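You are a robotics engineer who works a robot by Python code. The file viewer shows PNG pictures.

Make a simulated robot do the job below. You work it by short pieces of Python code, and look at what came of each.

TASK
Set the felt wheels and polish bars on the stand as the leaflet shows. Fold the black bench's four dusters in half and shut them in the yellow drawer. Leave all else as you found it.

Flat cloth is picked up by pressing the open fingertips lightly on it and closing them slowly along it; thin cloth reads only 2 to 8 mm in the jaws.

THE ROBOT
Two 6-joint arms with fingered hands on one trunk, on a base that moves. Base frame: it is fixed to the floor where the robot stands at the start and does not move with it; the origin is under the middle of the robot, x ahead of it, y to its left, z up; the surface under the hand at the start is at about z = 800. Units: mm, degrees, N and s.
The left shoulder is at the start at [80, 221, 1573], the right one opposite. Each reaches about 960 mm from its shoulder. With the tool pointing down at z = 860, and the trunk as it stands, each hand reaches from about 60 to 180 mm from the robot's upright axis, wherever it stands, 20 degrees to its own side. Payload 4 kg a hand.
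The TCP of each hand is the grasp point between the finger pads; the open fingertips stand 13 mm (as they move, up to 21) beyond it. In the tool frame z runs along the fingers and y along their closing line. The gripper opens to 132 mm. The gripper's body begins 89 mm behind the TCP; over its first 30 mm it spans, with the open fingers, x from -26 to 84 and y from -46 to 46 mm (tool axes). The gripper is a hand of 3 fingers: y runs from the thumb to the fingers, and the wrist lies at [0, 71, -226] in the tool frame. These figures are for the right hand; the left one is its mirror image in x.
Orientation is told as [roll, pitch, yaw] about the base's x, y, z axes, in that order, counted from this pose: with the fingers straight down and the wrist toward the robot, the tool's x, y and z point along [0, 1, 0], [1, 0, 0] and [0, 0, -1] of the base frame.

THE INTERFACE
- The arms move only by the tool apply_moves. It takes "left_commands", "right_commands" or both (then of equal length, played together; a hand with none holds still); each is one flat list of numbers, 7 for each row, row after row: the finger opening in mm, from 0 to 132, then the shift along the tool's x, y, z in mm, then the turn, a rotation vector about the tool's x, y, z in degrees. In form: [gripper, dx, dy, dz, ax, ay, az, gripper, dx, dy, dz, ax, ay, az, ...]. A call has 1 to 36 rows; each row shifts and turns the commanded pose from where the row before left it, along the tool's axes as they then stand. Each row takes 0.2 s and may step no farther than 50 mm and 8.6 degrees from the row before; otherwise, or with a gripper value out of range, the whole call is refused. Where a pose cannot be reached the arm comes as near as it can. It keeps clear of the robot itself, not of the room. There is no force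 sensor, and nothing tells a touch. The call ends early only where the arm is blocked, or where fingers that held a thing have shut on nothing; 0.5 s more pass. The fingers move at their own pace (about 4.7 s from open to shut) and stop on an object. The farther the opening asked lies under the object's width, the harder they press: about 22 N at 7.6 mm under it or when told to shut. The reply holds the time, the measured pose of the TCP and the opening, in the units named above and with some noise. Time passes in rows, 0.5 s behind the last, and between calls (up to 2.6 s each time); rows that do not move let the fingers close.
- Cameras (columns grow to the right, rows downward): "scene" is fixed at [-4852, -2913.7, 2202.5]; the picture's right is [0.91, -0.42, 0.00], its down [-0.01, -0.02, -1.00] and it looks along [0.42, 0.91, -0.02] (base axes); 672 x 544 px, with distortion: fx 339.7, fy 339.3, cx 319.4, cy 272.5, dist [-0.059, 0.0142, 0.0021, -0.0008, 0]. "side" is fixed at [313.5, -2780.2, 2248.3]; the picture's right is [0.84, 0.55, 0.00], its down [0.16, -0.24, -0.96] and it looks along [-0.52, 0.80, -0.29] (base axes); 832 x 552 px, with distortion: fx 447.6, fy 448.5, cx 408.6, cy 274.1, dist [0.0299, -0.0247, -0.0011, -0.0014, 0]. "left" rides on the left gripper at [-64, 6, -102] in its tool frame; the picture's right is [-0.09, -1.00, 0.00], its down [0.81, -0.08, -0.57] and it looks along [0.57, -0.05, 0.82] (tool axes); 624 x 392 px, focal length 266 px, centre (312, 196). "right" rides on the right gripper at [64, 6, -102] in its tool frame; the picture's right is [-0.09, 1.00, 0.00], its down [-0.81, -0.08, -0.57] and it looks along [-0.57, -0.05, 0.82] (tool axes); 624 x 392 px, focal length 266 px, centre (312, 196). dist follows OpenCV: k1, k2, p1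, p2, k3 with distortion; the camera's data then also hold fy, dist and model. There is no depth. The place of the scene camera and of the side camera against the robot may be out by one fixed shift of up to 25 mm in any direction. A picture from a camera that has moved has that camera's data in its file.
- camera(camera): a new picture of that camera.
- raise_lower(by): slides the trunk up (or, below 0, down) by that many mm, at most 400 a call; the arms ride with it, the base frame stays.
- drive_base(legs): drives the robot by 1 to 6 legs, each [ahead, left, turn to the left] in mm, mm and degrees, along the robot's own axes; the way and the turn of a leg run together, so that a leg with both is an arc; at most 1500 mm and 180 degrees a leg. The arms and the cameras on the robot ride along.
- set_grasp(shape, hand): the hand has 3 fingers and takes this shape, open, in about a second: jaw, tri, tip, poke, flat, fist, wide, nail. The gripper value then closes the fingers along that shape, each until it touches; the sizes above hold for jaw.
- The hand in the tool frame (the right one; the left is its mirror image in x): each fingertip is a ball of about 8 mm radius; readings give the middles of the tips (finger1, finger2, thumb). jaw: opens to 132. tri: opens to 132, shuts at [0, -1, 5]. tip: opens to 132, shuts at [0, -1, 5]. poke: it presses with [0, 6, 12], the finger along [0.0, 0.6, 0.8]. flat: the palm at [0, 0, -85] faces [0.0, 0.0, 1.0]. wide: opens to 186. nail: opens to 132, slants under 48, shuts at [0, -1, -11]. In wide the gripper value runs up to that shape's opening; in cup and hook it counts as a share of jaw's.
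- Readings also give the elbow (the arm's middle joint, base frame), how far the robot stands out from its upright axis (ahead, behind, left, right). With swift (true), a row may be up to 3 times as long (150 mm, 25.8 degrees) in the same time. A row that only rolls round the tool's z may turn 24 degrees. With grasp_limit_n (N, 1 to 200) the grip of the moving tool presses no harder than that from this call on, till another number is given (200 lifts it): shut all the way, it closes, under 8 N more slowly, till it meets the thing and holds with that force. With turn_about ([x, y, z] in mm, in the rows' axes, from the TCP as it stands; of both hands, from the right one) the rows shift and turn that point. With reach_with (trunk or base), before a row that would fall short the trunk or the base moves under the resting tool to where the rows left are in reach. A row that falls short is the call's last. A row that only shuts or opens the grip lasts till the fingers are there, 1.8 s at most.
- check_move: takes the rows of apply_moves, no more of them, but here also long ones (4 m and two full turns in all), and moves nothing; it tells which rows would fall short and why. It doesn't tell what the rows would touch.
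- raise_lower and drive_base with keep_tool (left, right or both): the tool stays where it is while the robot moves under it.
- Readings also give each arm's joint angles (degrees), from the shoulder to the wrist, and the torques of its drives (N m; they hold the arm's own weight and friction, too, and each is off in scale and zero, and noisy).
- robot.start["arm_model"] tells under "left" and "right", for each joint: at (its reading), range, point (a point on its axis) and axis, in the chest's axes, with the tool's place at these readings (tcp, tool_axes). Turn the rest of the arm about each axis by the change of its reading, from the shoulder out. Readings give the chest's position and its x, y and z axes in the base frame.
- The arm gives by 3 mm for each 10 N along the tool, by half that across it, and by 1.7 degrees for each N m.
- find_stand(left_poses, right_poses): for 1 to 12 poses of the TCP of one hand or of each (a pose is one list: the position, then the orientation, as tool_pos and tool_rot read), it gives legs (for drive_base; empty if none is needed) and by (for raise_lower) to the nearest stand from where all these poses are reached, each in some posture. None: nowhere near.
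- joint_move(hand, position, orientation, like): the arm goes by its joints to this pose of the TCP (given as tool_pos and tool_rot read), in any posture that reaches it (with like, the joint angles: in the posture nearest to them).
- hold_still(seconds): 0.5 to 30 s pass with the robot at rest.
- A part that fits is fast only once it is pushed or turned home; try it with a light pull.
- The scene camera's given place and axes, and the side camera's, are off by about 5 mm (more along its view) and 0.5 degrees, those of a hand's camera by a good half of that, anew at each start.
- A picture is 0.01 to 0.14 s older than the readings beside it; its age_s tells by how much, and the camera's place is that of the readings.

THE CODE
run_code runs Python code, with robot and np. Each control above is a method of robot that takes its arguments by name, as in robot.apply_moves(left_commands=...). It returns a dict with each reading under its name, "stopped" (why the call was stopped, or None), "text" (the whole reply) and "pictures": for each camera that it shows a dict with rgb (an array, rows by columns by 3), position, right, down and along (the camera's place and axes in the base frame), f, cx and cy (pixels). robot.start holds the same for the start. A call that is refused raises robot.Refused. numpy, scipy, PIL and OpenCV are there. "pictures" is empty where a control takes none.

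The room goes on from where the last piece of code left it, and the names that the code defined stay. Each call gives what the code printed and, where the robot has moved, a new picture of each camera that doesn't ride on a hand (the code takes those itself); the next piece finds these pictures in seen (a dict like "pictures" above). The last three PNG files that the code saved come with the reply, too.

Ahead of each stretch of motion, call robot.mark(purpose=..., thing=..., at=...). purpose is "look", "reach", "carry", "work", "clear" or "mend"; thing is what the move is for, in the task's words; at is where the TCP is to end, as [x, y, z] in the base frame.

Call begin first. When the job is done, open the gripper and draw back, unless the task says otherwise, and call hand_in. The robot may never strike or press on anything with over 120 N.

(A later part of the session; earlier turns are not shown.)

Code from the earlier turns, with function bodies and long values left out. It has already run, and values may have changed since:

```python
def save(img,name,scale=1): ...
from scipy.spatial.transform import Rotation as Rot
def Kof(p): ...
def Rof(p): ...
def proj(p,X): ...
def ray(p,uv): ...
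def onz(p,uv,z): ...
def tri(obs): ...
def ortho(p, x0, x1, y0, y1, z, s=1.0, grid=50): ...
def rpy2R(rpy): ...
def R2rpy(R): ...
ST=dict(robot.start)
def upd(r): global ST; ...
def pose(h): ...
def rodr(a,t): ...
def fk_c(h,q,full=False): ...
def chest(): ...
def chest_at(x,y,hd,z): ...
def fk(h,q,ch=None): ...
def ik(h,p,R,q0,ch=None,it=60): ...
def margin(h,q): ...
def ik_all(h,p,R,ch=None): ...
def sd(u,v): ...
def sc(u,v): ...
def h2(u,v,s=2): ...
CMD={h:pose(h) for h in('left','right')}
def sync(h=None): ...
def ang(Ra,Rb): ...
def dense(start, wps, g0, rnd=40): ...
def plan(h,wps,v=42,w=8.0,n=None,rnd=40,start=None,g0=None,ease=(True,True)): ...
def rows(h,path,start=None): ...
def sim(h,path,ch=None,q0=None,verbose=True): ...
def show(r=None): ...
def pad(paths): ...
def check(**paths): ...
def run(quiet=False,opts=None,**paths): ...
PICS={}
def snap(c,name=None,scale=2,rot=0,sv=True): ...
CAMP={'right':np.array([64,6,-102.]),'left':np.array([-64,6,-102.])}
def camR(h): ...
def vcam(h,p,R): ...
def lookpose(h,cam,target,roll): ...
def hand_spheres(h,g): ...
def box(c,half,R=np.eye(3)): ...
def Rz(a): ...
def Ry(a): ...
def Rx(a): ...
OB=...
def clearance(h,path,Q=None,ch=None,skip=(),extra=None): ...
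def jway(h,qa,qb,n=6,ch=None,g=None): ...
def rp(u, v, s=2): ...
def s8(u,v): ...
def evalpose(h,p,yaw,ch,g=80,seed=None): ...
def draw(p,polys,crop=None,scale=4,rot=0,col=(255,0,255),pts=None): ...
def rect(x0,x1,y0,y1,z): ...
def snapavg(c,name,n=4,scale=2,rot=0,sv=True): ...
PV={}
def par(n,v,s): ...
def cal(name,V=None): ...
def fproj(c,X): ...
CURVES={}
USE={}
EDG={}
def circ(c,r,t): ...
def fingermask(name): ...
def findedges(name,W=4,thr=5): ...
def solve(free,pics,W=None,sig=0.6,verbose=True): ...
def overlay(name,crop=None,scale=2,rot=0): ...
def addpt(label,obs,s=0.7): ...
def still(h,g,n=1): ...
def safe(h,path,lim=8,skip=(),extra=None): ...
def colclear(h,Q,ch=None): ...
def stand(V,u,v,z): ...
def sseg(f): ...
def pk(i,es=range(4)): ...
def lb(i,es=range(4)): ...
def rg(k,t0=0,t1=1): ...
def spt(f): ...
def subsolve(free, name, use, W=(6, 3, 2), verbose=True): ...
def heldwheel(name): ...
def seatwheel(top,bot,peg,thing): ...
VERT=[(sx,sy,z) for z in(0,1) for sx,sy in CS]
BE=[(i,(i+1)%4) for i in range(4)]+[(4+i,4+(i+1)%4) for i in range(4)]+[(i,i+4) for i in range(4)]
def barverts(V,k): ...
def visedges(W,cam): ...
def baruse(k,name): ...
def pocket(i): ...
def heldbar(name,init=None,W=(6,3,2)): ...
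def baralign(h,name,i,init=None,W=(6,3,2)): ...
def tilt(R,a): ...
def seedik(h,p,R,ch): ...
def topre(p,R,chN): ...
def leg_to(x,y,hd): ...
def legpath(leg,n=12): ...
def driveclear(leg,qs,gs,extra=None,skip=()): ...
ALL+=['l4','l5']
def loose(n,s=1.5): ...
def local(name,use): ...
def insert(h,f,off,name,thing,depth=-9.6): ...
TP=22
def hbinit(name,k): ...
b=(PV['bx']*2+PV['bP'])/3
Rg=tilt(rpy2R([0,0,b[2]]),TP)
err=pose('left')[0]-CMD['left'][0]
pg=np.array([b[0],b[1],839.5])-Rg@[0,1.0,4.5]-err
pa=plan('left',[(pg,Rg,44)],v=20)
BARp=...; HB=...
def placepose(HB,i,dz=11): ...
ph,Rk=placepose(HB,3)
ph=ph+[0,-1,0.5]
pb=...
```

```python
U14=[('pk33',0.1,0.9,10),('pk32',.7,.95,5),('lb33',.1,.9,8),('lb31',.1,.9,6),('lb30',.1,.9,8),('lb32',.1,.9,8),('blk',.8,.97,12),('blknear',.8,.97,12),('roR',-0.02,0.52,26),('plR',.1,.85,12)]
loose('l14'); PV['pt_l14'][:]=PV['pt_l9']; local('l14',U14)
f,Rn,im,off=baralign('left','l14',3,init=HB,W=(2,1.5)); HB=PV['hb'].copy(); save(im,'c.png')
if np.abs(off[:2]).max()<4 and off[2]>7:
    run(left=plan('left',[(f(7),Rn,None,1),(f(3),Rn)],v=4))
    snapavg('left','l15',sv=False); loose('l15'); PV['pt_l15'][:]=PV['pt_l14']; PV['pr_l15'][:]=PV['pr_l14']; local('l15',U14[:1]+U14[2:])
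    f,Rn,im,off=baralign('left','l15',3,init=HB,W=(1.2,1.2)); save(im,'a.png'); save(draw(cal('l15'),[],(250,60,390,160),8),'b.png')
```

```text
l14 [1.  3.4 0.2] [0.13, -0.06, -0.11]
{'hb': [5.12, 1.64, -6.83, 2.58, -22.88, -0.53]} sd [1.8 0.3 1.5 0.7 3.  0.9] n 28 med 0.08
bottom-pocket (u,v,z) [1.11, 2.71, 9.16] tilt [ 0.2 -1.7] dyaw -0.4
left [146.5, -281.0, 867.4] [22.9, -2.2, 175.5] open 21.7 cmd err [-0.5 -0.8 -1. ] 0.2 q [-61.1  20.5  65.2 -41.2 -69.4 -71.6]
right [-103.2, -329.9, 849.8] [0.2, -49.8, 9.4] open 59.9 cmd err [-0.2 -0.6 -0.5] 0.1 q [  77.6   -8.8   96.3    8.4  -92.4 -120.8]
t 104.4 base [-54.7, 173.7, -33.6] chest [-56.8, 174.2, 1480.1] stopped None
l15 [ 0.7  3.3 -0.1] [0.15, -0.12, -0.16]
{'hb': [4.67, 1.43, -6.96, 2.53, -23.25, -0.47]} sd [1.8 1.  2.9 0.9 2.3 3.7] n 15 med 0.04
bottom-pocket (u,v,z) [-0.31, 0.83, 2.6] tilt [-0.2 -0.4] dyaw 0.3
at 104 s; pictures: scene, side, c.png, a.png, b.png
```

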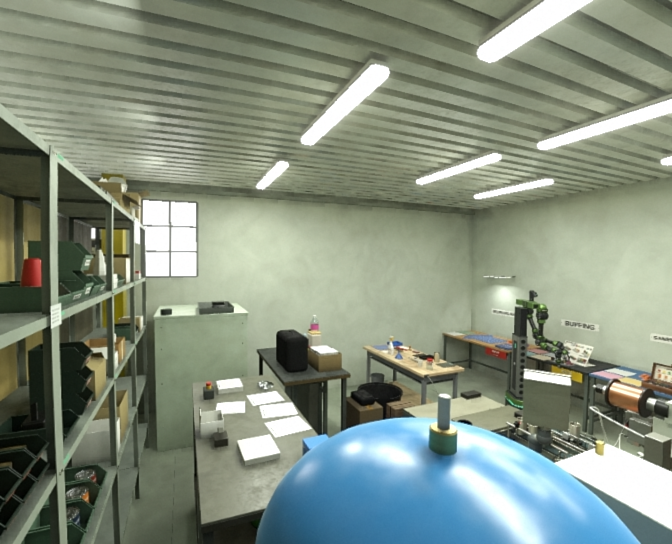

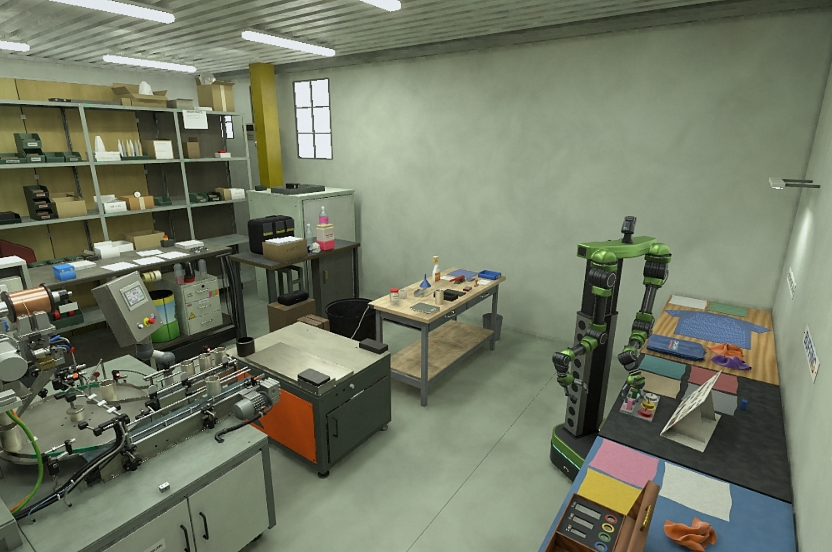

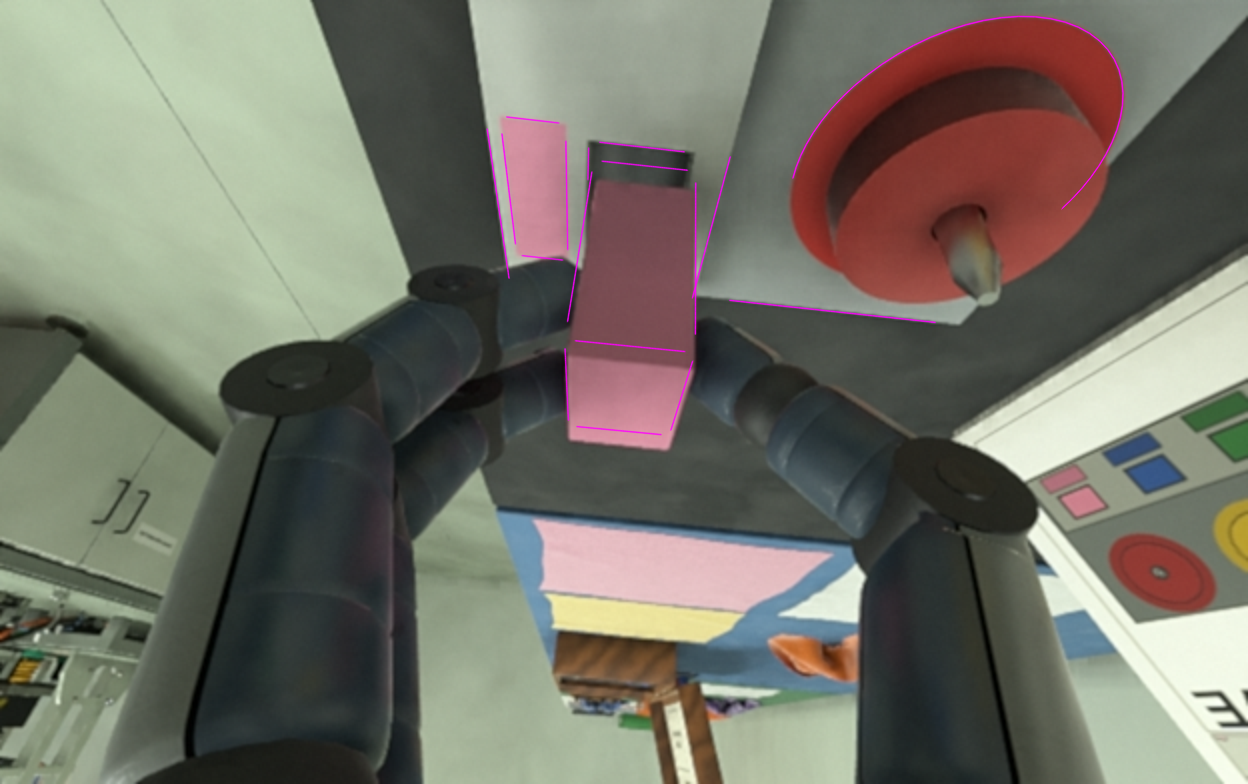

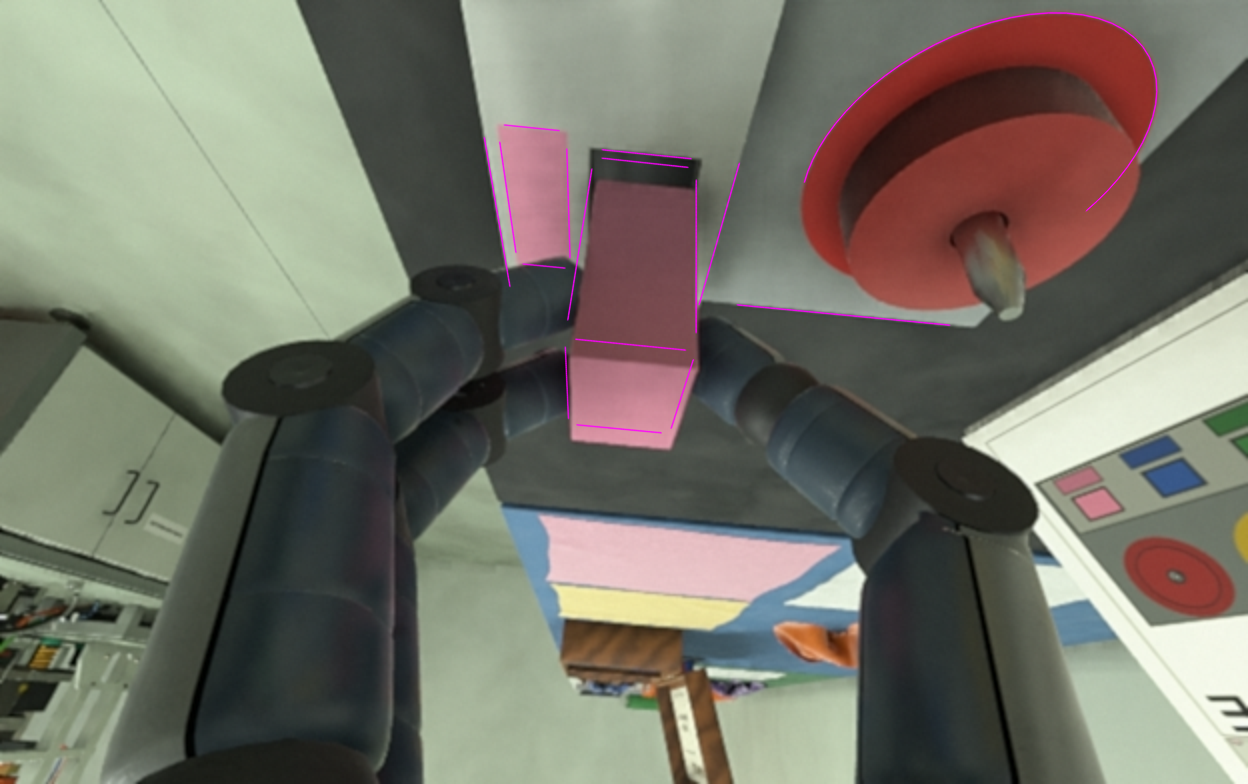

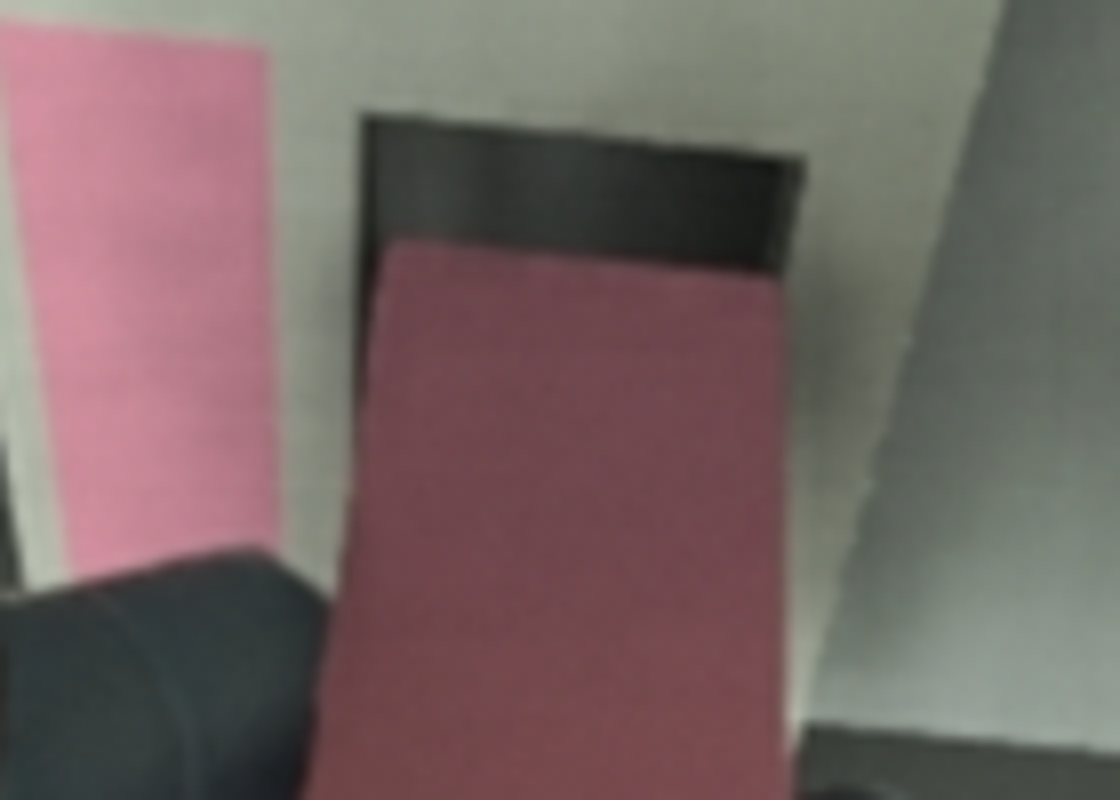

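```python
def heldbar(name,init=None,W=(6,3,2)):
    c=cal(name); h=PICS[name]['hand']; R=c['M'].T@camR(h); tp=c['position']-R@(CAMP[h]+PV['ct_'+h])
    par('hb',[0,0,-7,0,0,0] if init is None else init,[4,3,3,4,4,4])
    def verts(V):
        B=Rot.from_rotvec(V['hb'][3:],degrees=True).as_matrix(); d=V['bdim']
        L_=np.array([(sy*d[1],sx*d[0],(1-z)*d[2]) for sx,sy,z in VERT])
        return tp+(V['hb'][:3]+L_@B.T)@R.T
    for j,(a_,b_) in enumerate(BE):
        CURVES['hb_%d'%j]=lambda V,t,a_=a_,b_=b_: (lambda W_:W_[a_]+np.outer(t,W_[b_]-W_[a_]))(verts(V))
    PICS[name]['_m']=np.zeros(PICS[name]['rgb'].shape[:2],np.uint8)
    im=subsolve(['hb'],name,[('hb_%d'%j,0.08,0.92,14) for j in visedges(verts(PV),c['position'])],W)
    PICS[name].pop('_m')
    return verts(PV),im
Wv,im=heldbar('l13',[6,2.2,-9,2.6,-21.2,-0.4],W=(10,8,5,3,2)); HB=PV['hb'].copy(); print(Wv[:4].mean(0))
f,Rn,im,off=baralign('left','l14',3,init=HB,W=(2,1.5)); HB=PV['hb'].copy()
f,Rn,im,off=baralign('left','l15',3,init=HB,W=(2,1.5)); save(im,'a.png')
```

```text
{'hb': [5.57, 1.66, -8.36, 2.42, -22.02, -0.41]} sd [0.2 0.1 0.2 0.3 0.2 0.3] n 96 med 0.09
[695.1 223.2 801.8]
{'hb': [6.0, 1.82, -8.09, 2.55, -22.53, -0.21]} sd [0.2 0.1 0.2 0.3 0.2 0.3] n 97 med 0.10
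bottom-pocket (u,v,z) [1.89, -1.26, 11.13] tilt [-0.3 -0.4] dyaw -0.2
{'hb': [5.97, 1.22, -8.0, 1.78, -22.61, -0.18]} sd [0.2 0.1 0.3 0.3 0.2 0.3] n 97 med 0.10
bottom-pocket (u,v,z) [0.39, -3.79, 4.71] tilt [0.  1.2] dyaw 0.5
at 104 s; pictures: a.png
```

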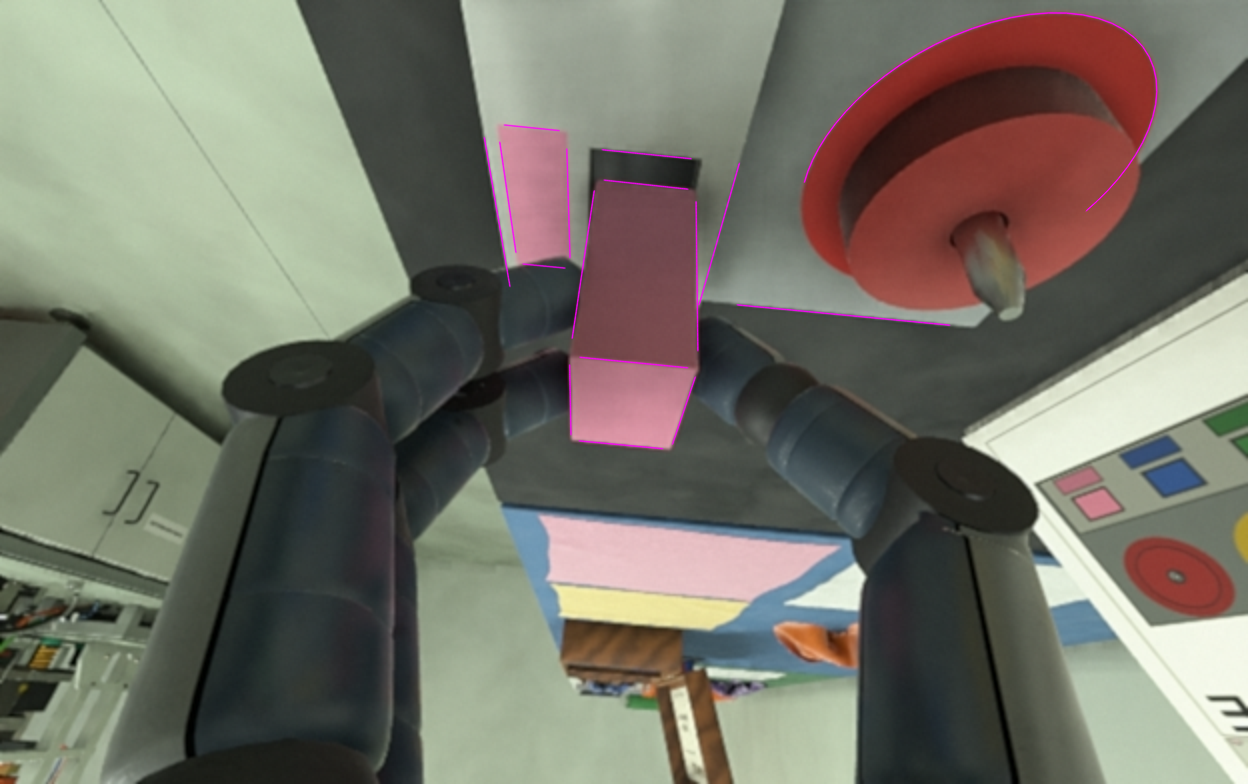

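```python
HB=PV['hb'].copy()
run(left=plan('left',[(f(4),Rn,None,0.5),(f(2.6),Rn)],v=3),quiet=True)
snapavg('left','l16',sv=False); loose('l16'); PV['pt_l16'][:]=PV['pt_l15']; PV['pr_l16'][:]=PV['pr_l15']; local('l16',U14[2:])
f,Rn,im,off=baralign('left','l16',3,init=HB,W=(1.5,1.2)); save(draw(cal('l16'),[],(250,60,390,160),8),'b.png')
if np.abs(off[:2]).max()<1.2 and off[2]>1: ok=insert('left',f,off,'l17','pink polish bar',depth=-8.8)
```

```text
l16 [ 0.7  3.4 -0.1] [0.17, -0.13, -0.15]
{'hb': [5.98, 1.21, -7.97, 1.83, -22.6, -0.19]} sd [0.2 0.1 0.3 0.3 0.2 0.3] n 97 med 0.12
bottom-pocket (u,v,z) [0.75, 0.04, 3.05] tilt [0.  0.1] dyaw 0.1
{'hb': [6.15, 1.21, -7.78, 1.92, -22.44, -0.14]} sd [0.3 0.1 0.4 0.3 0.3 0.4] n 81 med 0.13
dz -7.199999999999932 moved [0.2 0.  0.2 0.1 0.2 0. ]
left [146.1, -278.2, 853.5] [21.8, -2.2, 175.9] open 38.5 cmd err [ 0.2 -0.9 -0.9] 0.2 q [-61.2  21.3  61.9 -41.6 -68.7 -70.2]
right [-103.3, -329.8, 849.9] [0.2, -49.8, 9.4] open 59.9 cmd err [-0.3 -0.5 -0.4] 0.1 q [  77.6   -8.8   96.3    8.4  -92.4 -120.8]
t 109.2 base [-54.7, 173.7, -33.6] chest [-56.9, 174.3, 1480.1] stopped None
at 109 s; pictures: scene, side, b.png, a.png, l17b.png
```

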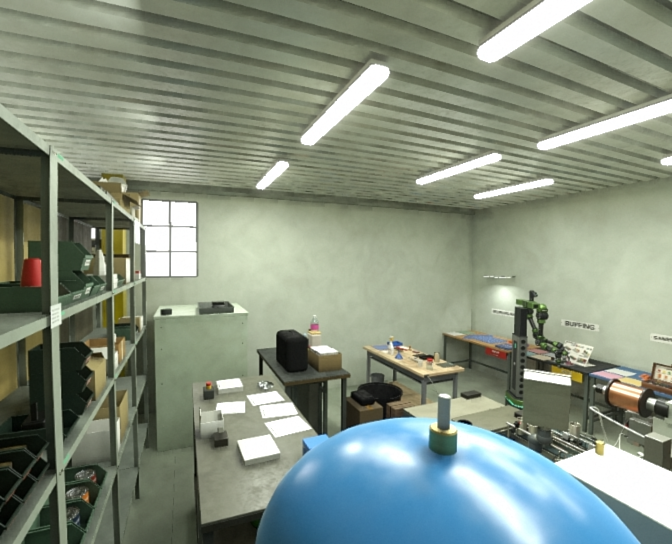

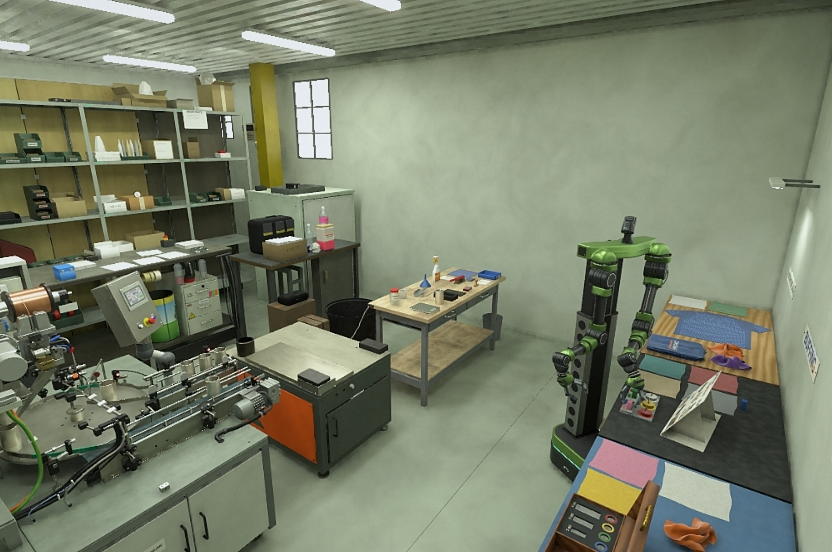

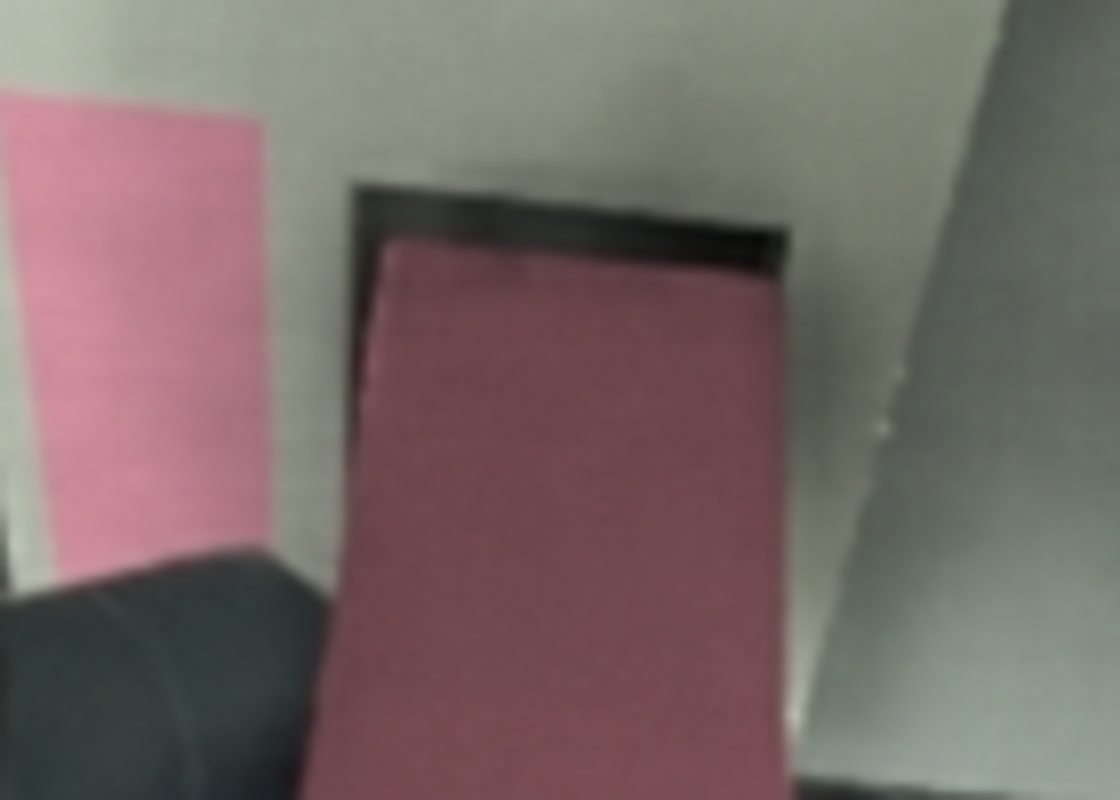

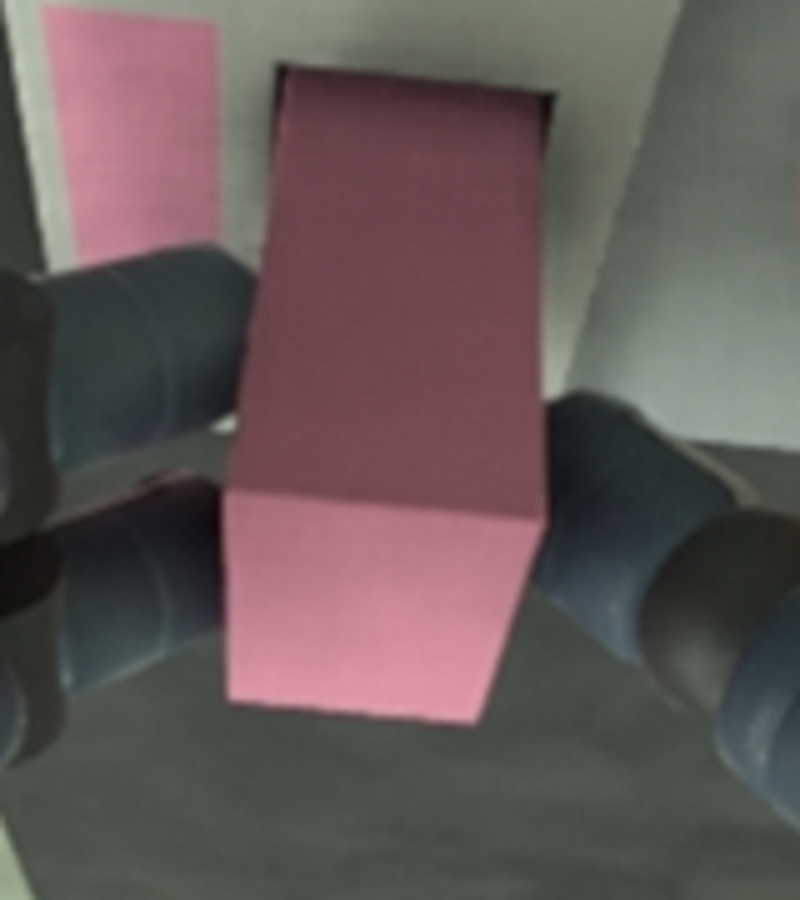

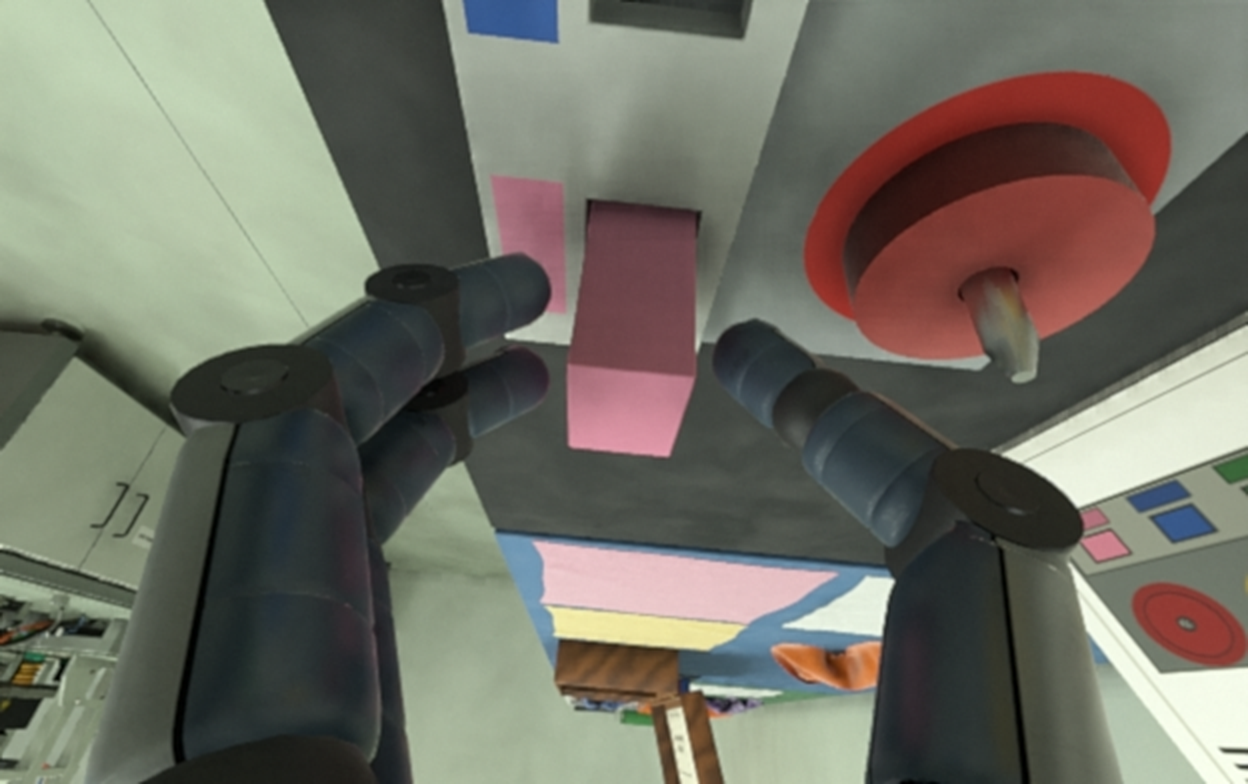

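```python
OB['pS']=box(pocket(3)+[0,0,17],(12,17,26.5),Rz(-3.3))
b=PV['bBl']+[1,0.5,0]; TB=-4; Rg=tilt(rpy2R([0,0,b[2]-180]),TB); pg=np.array([b[0],b[1],840.5])-Rg@[0,1,4.5]
p0=CMD['left'][0]
pa=plan('left',[((p0[0],p0[1]+6,903),None,None,22),((200,-60,915),tilt(rpy2R([0,0,-180]),10),44,80),((420,110,915),tilt(rpy2R([0,0,-178]),0),44,120),((pg[0]-15,pg[1],900),Rg,44,20),(pg+[0,0,38],Rg,44)],v=46,w=8.4)
robot.mark(purpose='reach',thing='blue polish bar',at=pg.tolist())
print(ik('left',pg,Rg,sim('left',pa)[-1]))
if safe('left',pa,lim=5):
    run(left=pa); snapavg('left','l18',sv=False); cal('l18')
    par('bx',PV['bBl'],[5,5,5]); im=subsolve(['bx'],'l18',baruse('x','l18'),W=(7,4,2)); save(im,'a.png'); print(PV['bBl'])
```

```text
left rows 19 err 0.0 margin 10.7 jump 11.1 q [   8.5   24.    64.8  -15.9  -51.4 -161. ]
(array([   8.5,   25.5,    0. ,   56. ,  -17.8,  -44.4, -158.1]), np.float64(0.031625328950109076))
left rows 19 err 0.0 margin 10.7 jump 11.1 q [   8.5   24.    64.8  -15.9  -51.4 -161. ]
{'pS': (8, 0, 14), 'blue': (21, 18, 0), 'gS': (30, 3, 7), 'brS': (34, 5, 7), 'block': (38, 0, 7), 'wRs': (40, 0, 14), 'pegR': (43, 0, 14), 'pegW': (44, 5, 14), 'pegY': (46, 3, 14), 'stand': (48, 0, 7)}
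left [681.6, 93.3, 881.7] [-4.0, 0.0, 169.4] open 44.6 cmd err [-0.1 -0.8 -1.3] 0.2 q [   8.4   23.6   65.4  -15.9  -51.5 -161.1]
right [-102.9, -329.3, 850.1] [0.1, -49.8, 9.5] open 59.9 cmd err [ 0.1  0.  -0.2] 0.0 q [  77.7   -8.8   96.1    8.5  -92.5 -120.9]
t 114.3 base [-54.7, 173.7, -33.6] chest [-55.0, 175.2, 1480.1] stopped None
{'bx': [680.78, 93.54, -9.98]} sd [0.1 0.1 0.5] n 49 med 0.10
[679.7  94.1 -10.4]
at 114 s; pictures: scene, side, a.png
```

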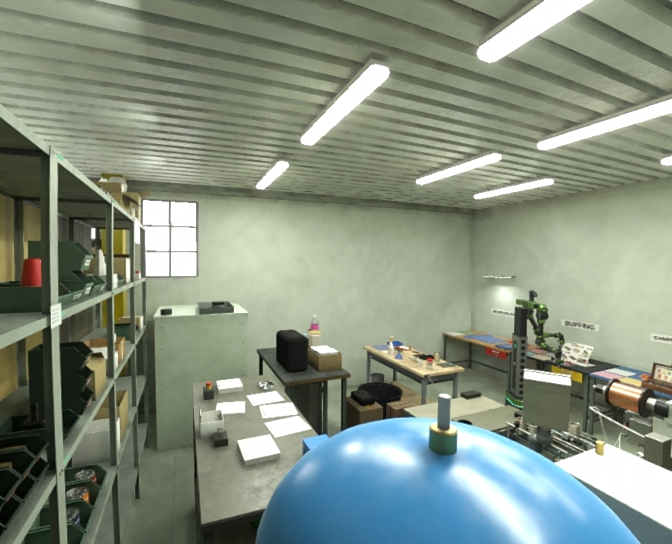

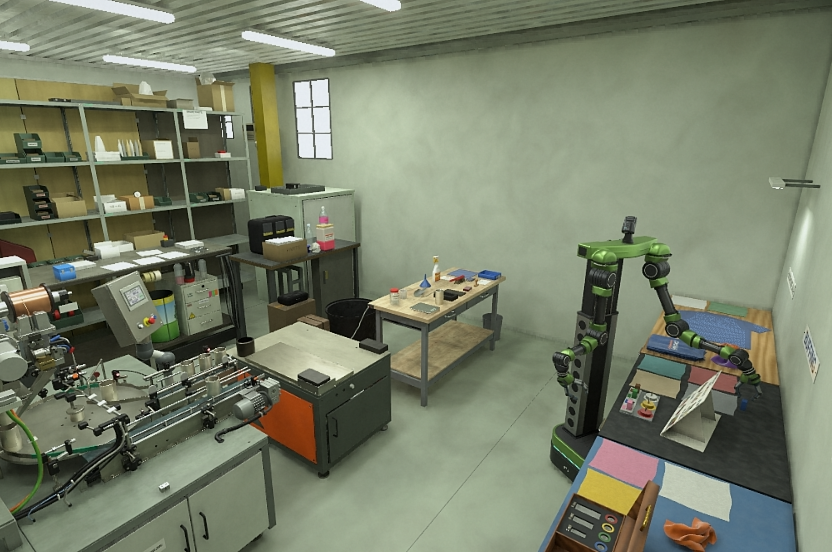

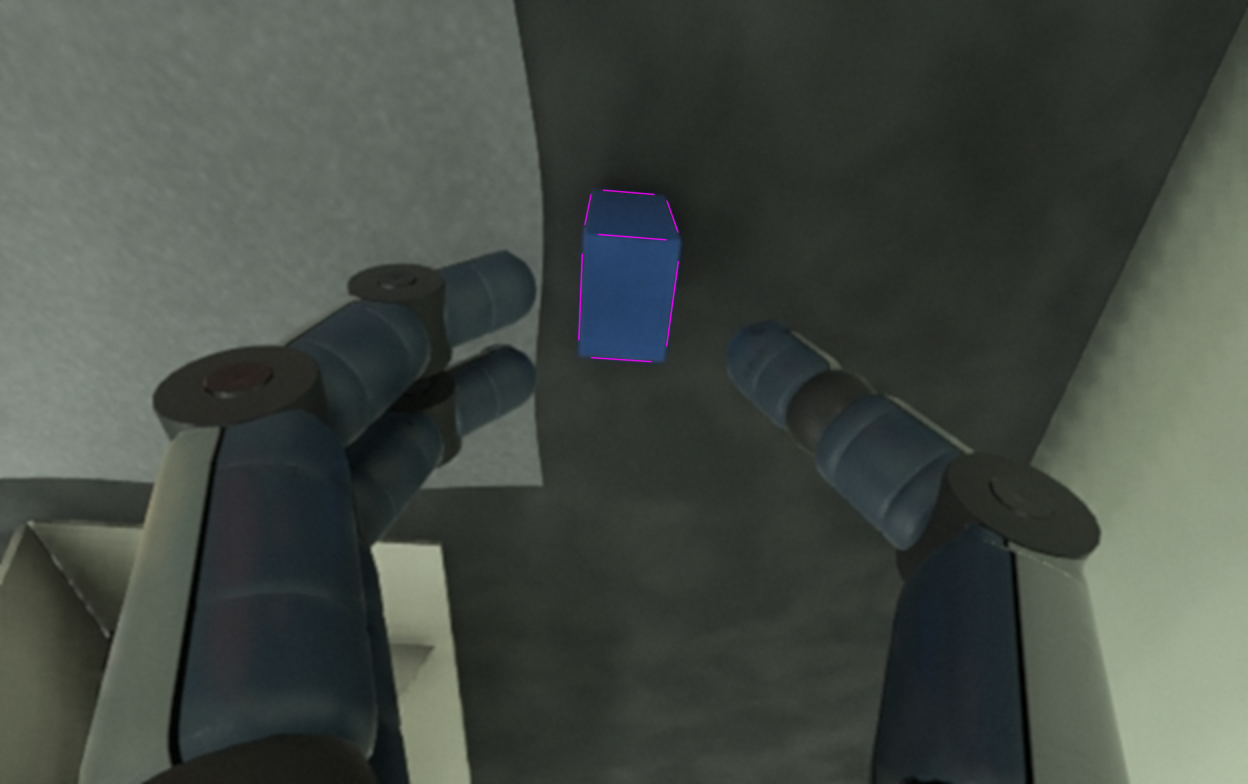

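```python
b=PV['bx']; Rg=tilt(rpy2R([0,0,b[2]-180]),TB); err=pose('left')[0]-CMD['left'][0]
pg=np.array([b[0],b[1],840.5])-Rg@[0,0.8,4.5]-err
run(left=plan('left',[(pg,Rg,44)],v=20),quiet=True)
run(left=still('left',16),quiet=True); print(ST['left_opening'],ST['left_fingertips'])
snapavg('left','l19',sv=False); cal('l19'); Wv,im=heldbar('l19',hbinit('l19','x'),W=(8,6,4,2)); HB=PV['hb'].copy(); save(im,'a.png'); print(Wv[:4].mean(0),Wv[4:].mean(0))
OB.pop('blue')
BARp=np.array([[*(HB[:3]+Rot.from_rotvec(HB[3:],degrees=True).apply([x,0,z])),14] for x in(-5,5) for z in(12,25,39)])
ph,Rk=placepose(HB,2); ph=ph+[-0.5,-1.5,0.5]
pb=plan('left',[(pg+[-4,0,36],None,None,20),((440,110,905),tilt(rpy2R([0,0,-178]),TB),None,120),((200,-50,932),Rk,None,80),((ph[0],ph[1],932),Rk,None,12),(ph,Rk)],v=46,w=8.4)
robot.mark(purpose='carry',thing='blue polish bar',at=(ph-[0,0,20]).tolist())
if abs(Wv[:4].mean(0)[2]-801.5)<1.5 and safe('left',pb,lim=5,extra=BARp,skip=('table',)):
    run(left=pb); snapavg('left','l20')
```

```text
23.1 [[-11.9, 18.2, 5.3], [12.1, 17.3, 4.9], [0.2, -18.1, 3.1]]
{'hb': [-3.67, 0.59, -8.56, -0.32, 3.42, 0.24]} sd [0.2 0.1 0.3 0.2 0.2 0.3] n 98 med 0.12
[681.4  93.4 801. ] [681.5  93.5 853.2]
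left rows 18 err 0.0 margin 12.4 jump 12.5 q [-62.2  26.9  59.1 -40.2 -91.3 -87.5]
{'block': (9, 17, 31), 'stand': (19, 17, 31), 'gS': (24, 14, 31), 'brS': (31, 13, 31), 'pS': (31, 17, 0), 'pegW': (41, 12, 34), 'wYs': (43, 17, 31), 'wRs': (46, 17, 34), 'wWs': (56, 11, 34)}
left [150.7, -213.5, 875.2] [-3.4, 0.4, 177.1] open 23.1 cmd err [ 0.2 -0.7 -0.7] 0.2 q [-62.1  26.5  59.6 -40.2 -91.4 -87.4]
right [-103.3, -329.9, 849.7] [0.2, -49.8, 9.4] open 59.9 cmd err [-0.3 -0.6 -0.6] 0.1 q [  77.6   -8.9   96.3    8.4  -92.4 -120.8]
t 121.3 base [-54.7, 173.7, -33.6] chest [-56.9, 173.9, 1480.1] stopped None
at 121 s; pictures: scene, side, a.png, l20.png
```

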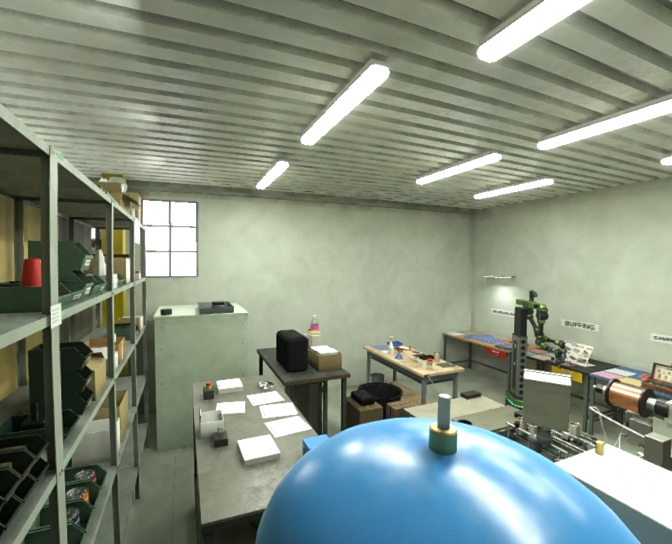

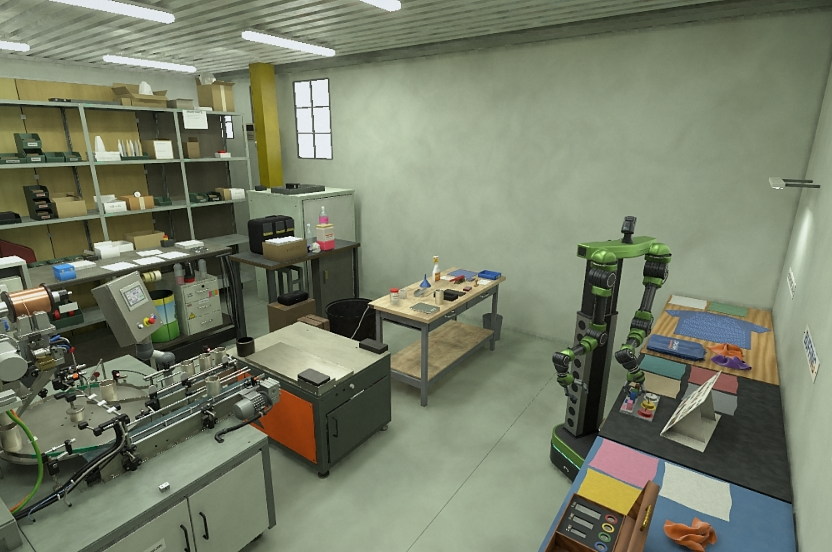

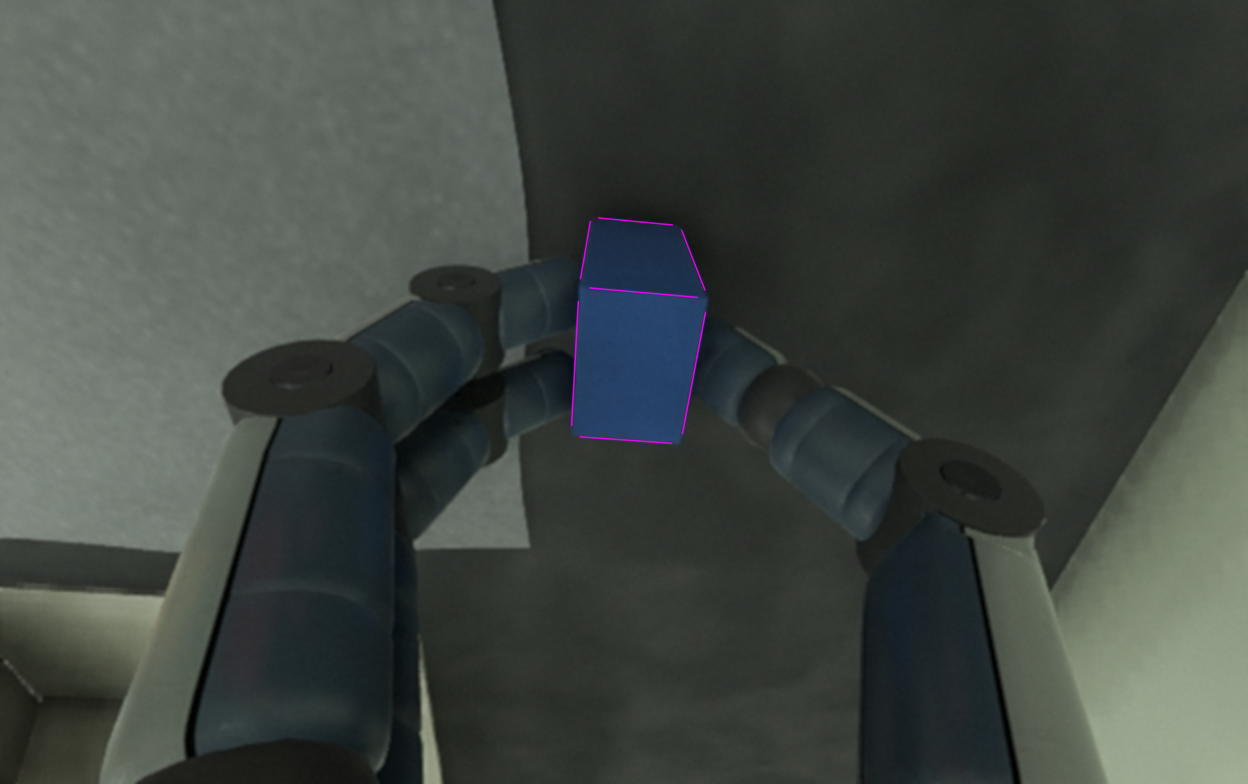

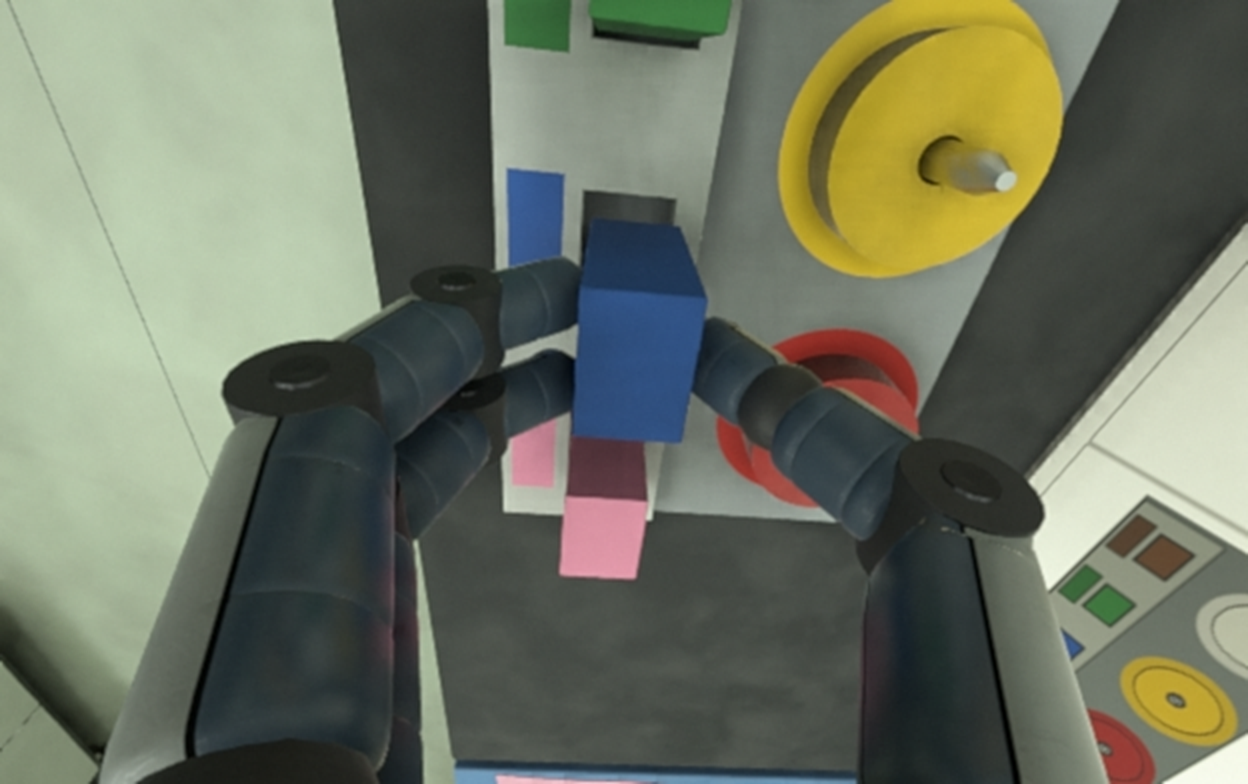

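```python
U20=[('pk23',0.1,0.9,10),('lb23',.1,.9,8),('lb20',.1,.5,6),('lb22',.5,.9,6),('lb11',.1,.9,8),('lb31',.1,.9,6),('blk',.43,.6,12),('blknear',.43,.66,12),('blknear',.87,.98,6),('roY',0.35,0.72,26),('roR',.1,.3,10),('plR',.45,.9,12)]
loose('l20'); PV['pt_l20'][:]=(PV['pt_l9']+PV['pt_l16'])/2; local('l20',U20)
f,Rn,im,off=baralign('left','l20',2,init=HB,W=(3,2,1.5)); HB=PV['hb'].copy(); save(im,'c.png')
if np.abs(off[:2]).max()<4 and off[2]>7 and sum(len(e[1]) for e in EDG['l20'])>80:
    run(left=plan('left',[(f(7),Rn,None,1),(f(3),Rn)],v=4),quiet=True)
    snapavg('left','l21',sv=False); loose('l21'); PV['pt_l21'][:]=PV['pt_l20']; PV['pr_l21'][:]=PV['pr_l20']; local('l21',U20[1:])
    f,Rn,im,off=baralign('left','l21',2,init=HB,W=(1.5,1.2)); save(im,'a.png'); save(draw(cal('l21'),[],(250,80,390,180),8),'b.png')
```

```text
l20 [0.8 2.7 0.5] [0.11, -0.08, -0.0]
{'hb': [-3.51, 0.44, -8.29, -0.52, 3.5, 0.07]} sd [0.2 0.1 0.3 0.2 0.2 0.4] n 93 med 0.11
bottom-pocket (u,v,z) [1.54, -3.44, 10.99] tilt [-0.2  1. ] dyaw -0.4
l21 [0.8 2.8 0.3] [0.11, -0.12, -0.03]
{'hb': [-3.56, 0.44, -8.38, -0.63, 3.4, 0.01]} sd [0.2 0.1 0.3 0.4 0.2 0.4] n 87 med 0.13
bottom-pocket (u,v,z) [-0.25, -0.25, 3.39] tilt [0.1 0.1] dyaw 0.1
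at 122 s; pictures: scene, side, c.png, a.png, b.png
```

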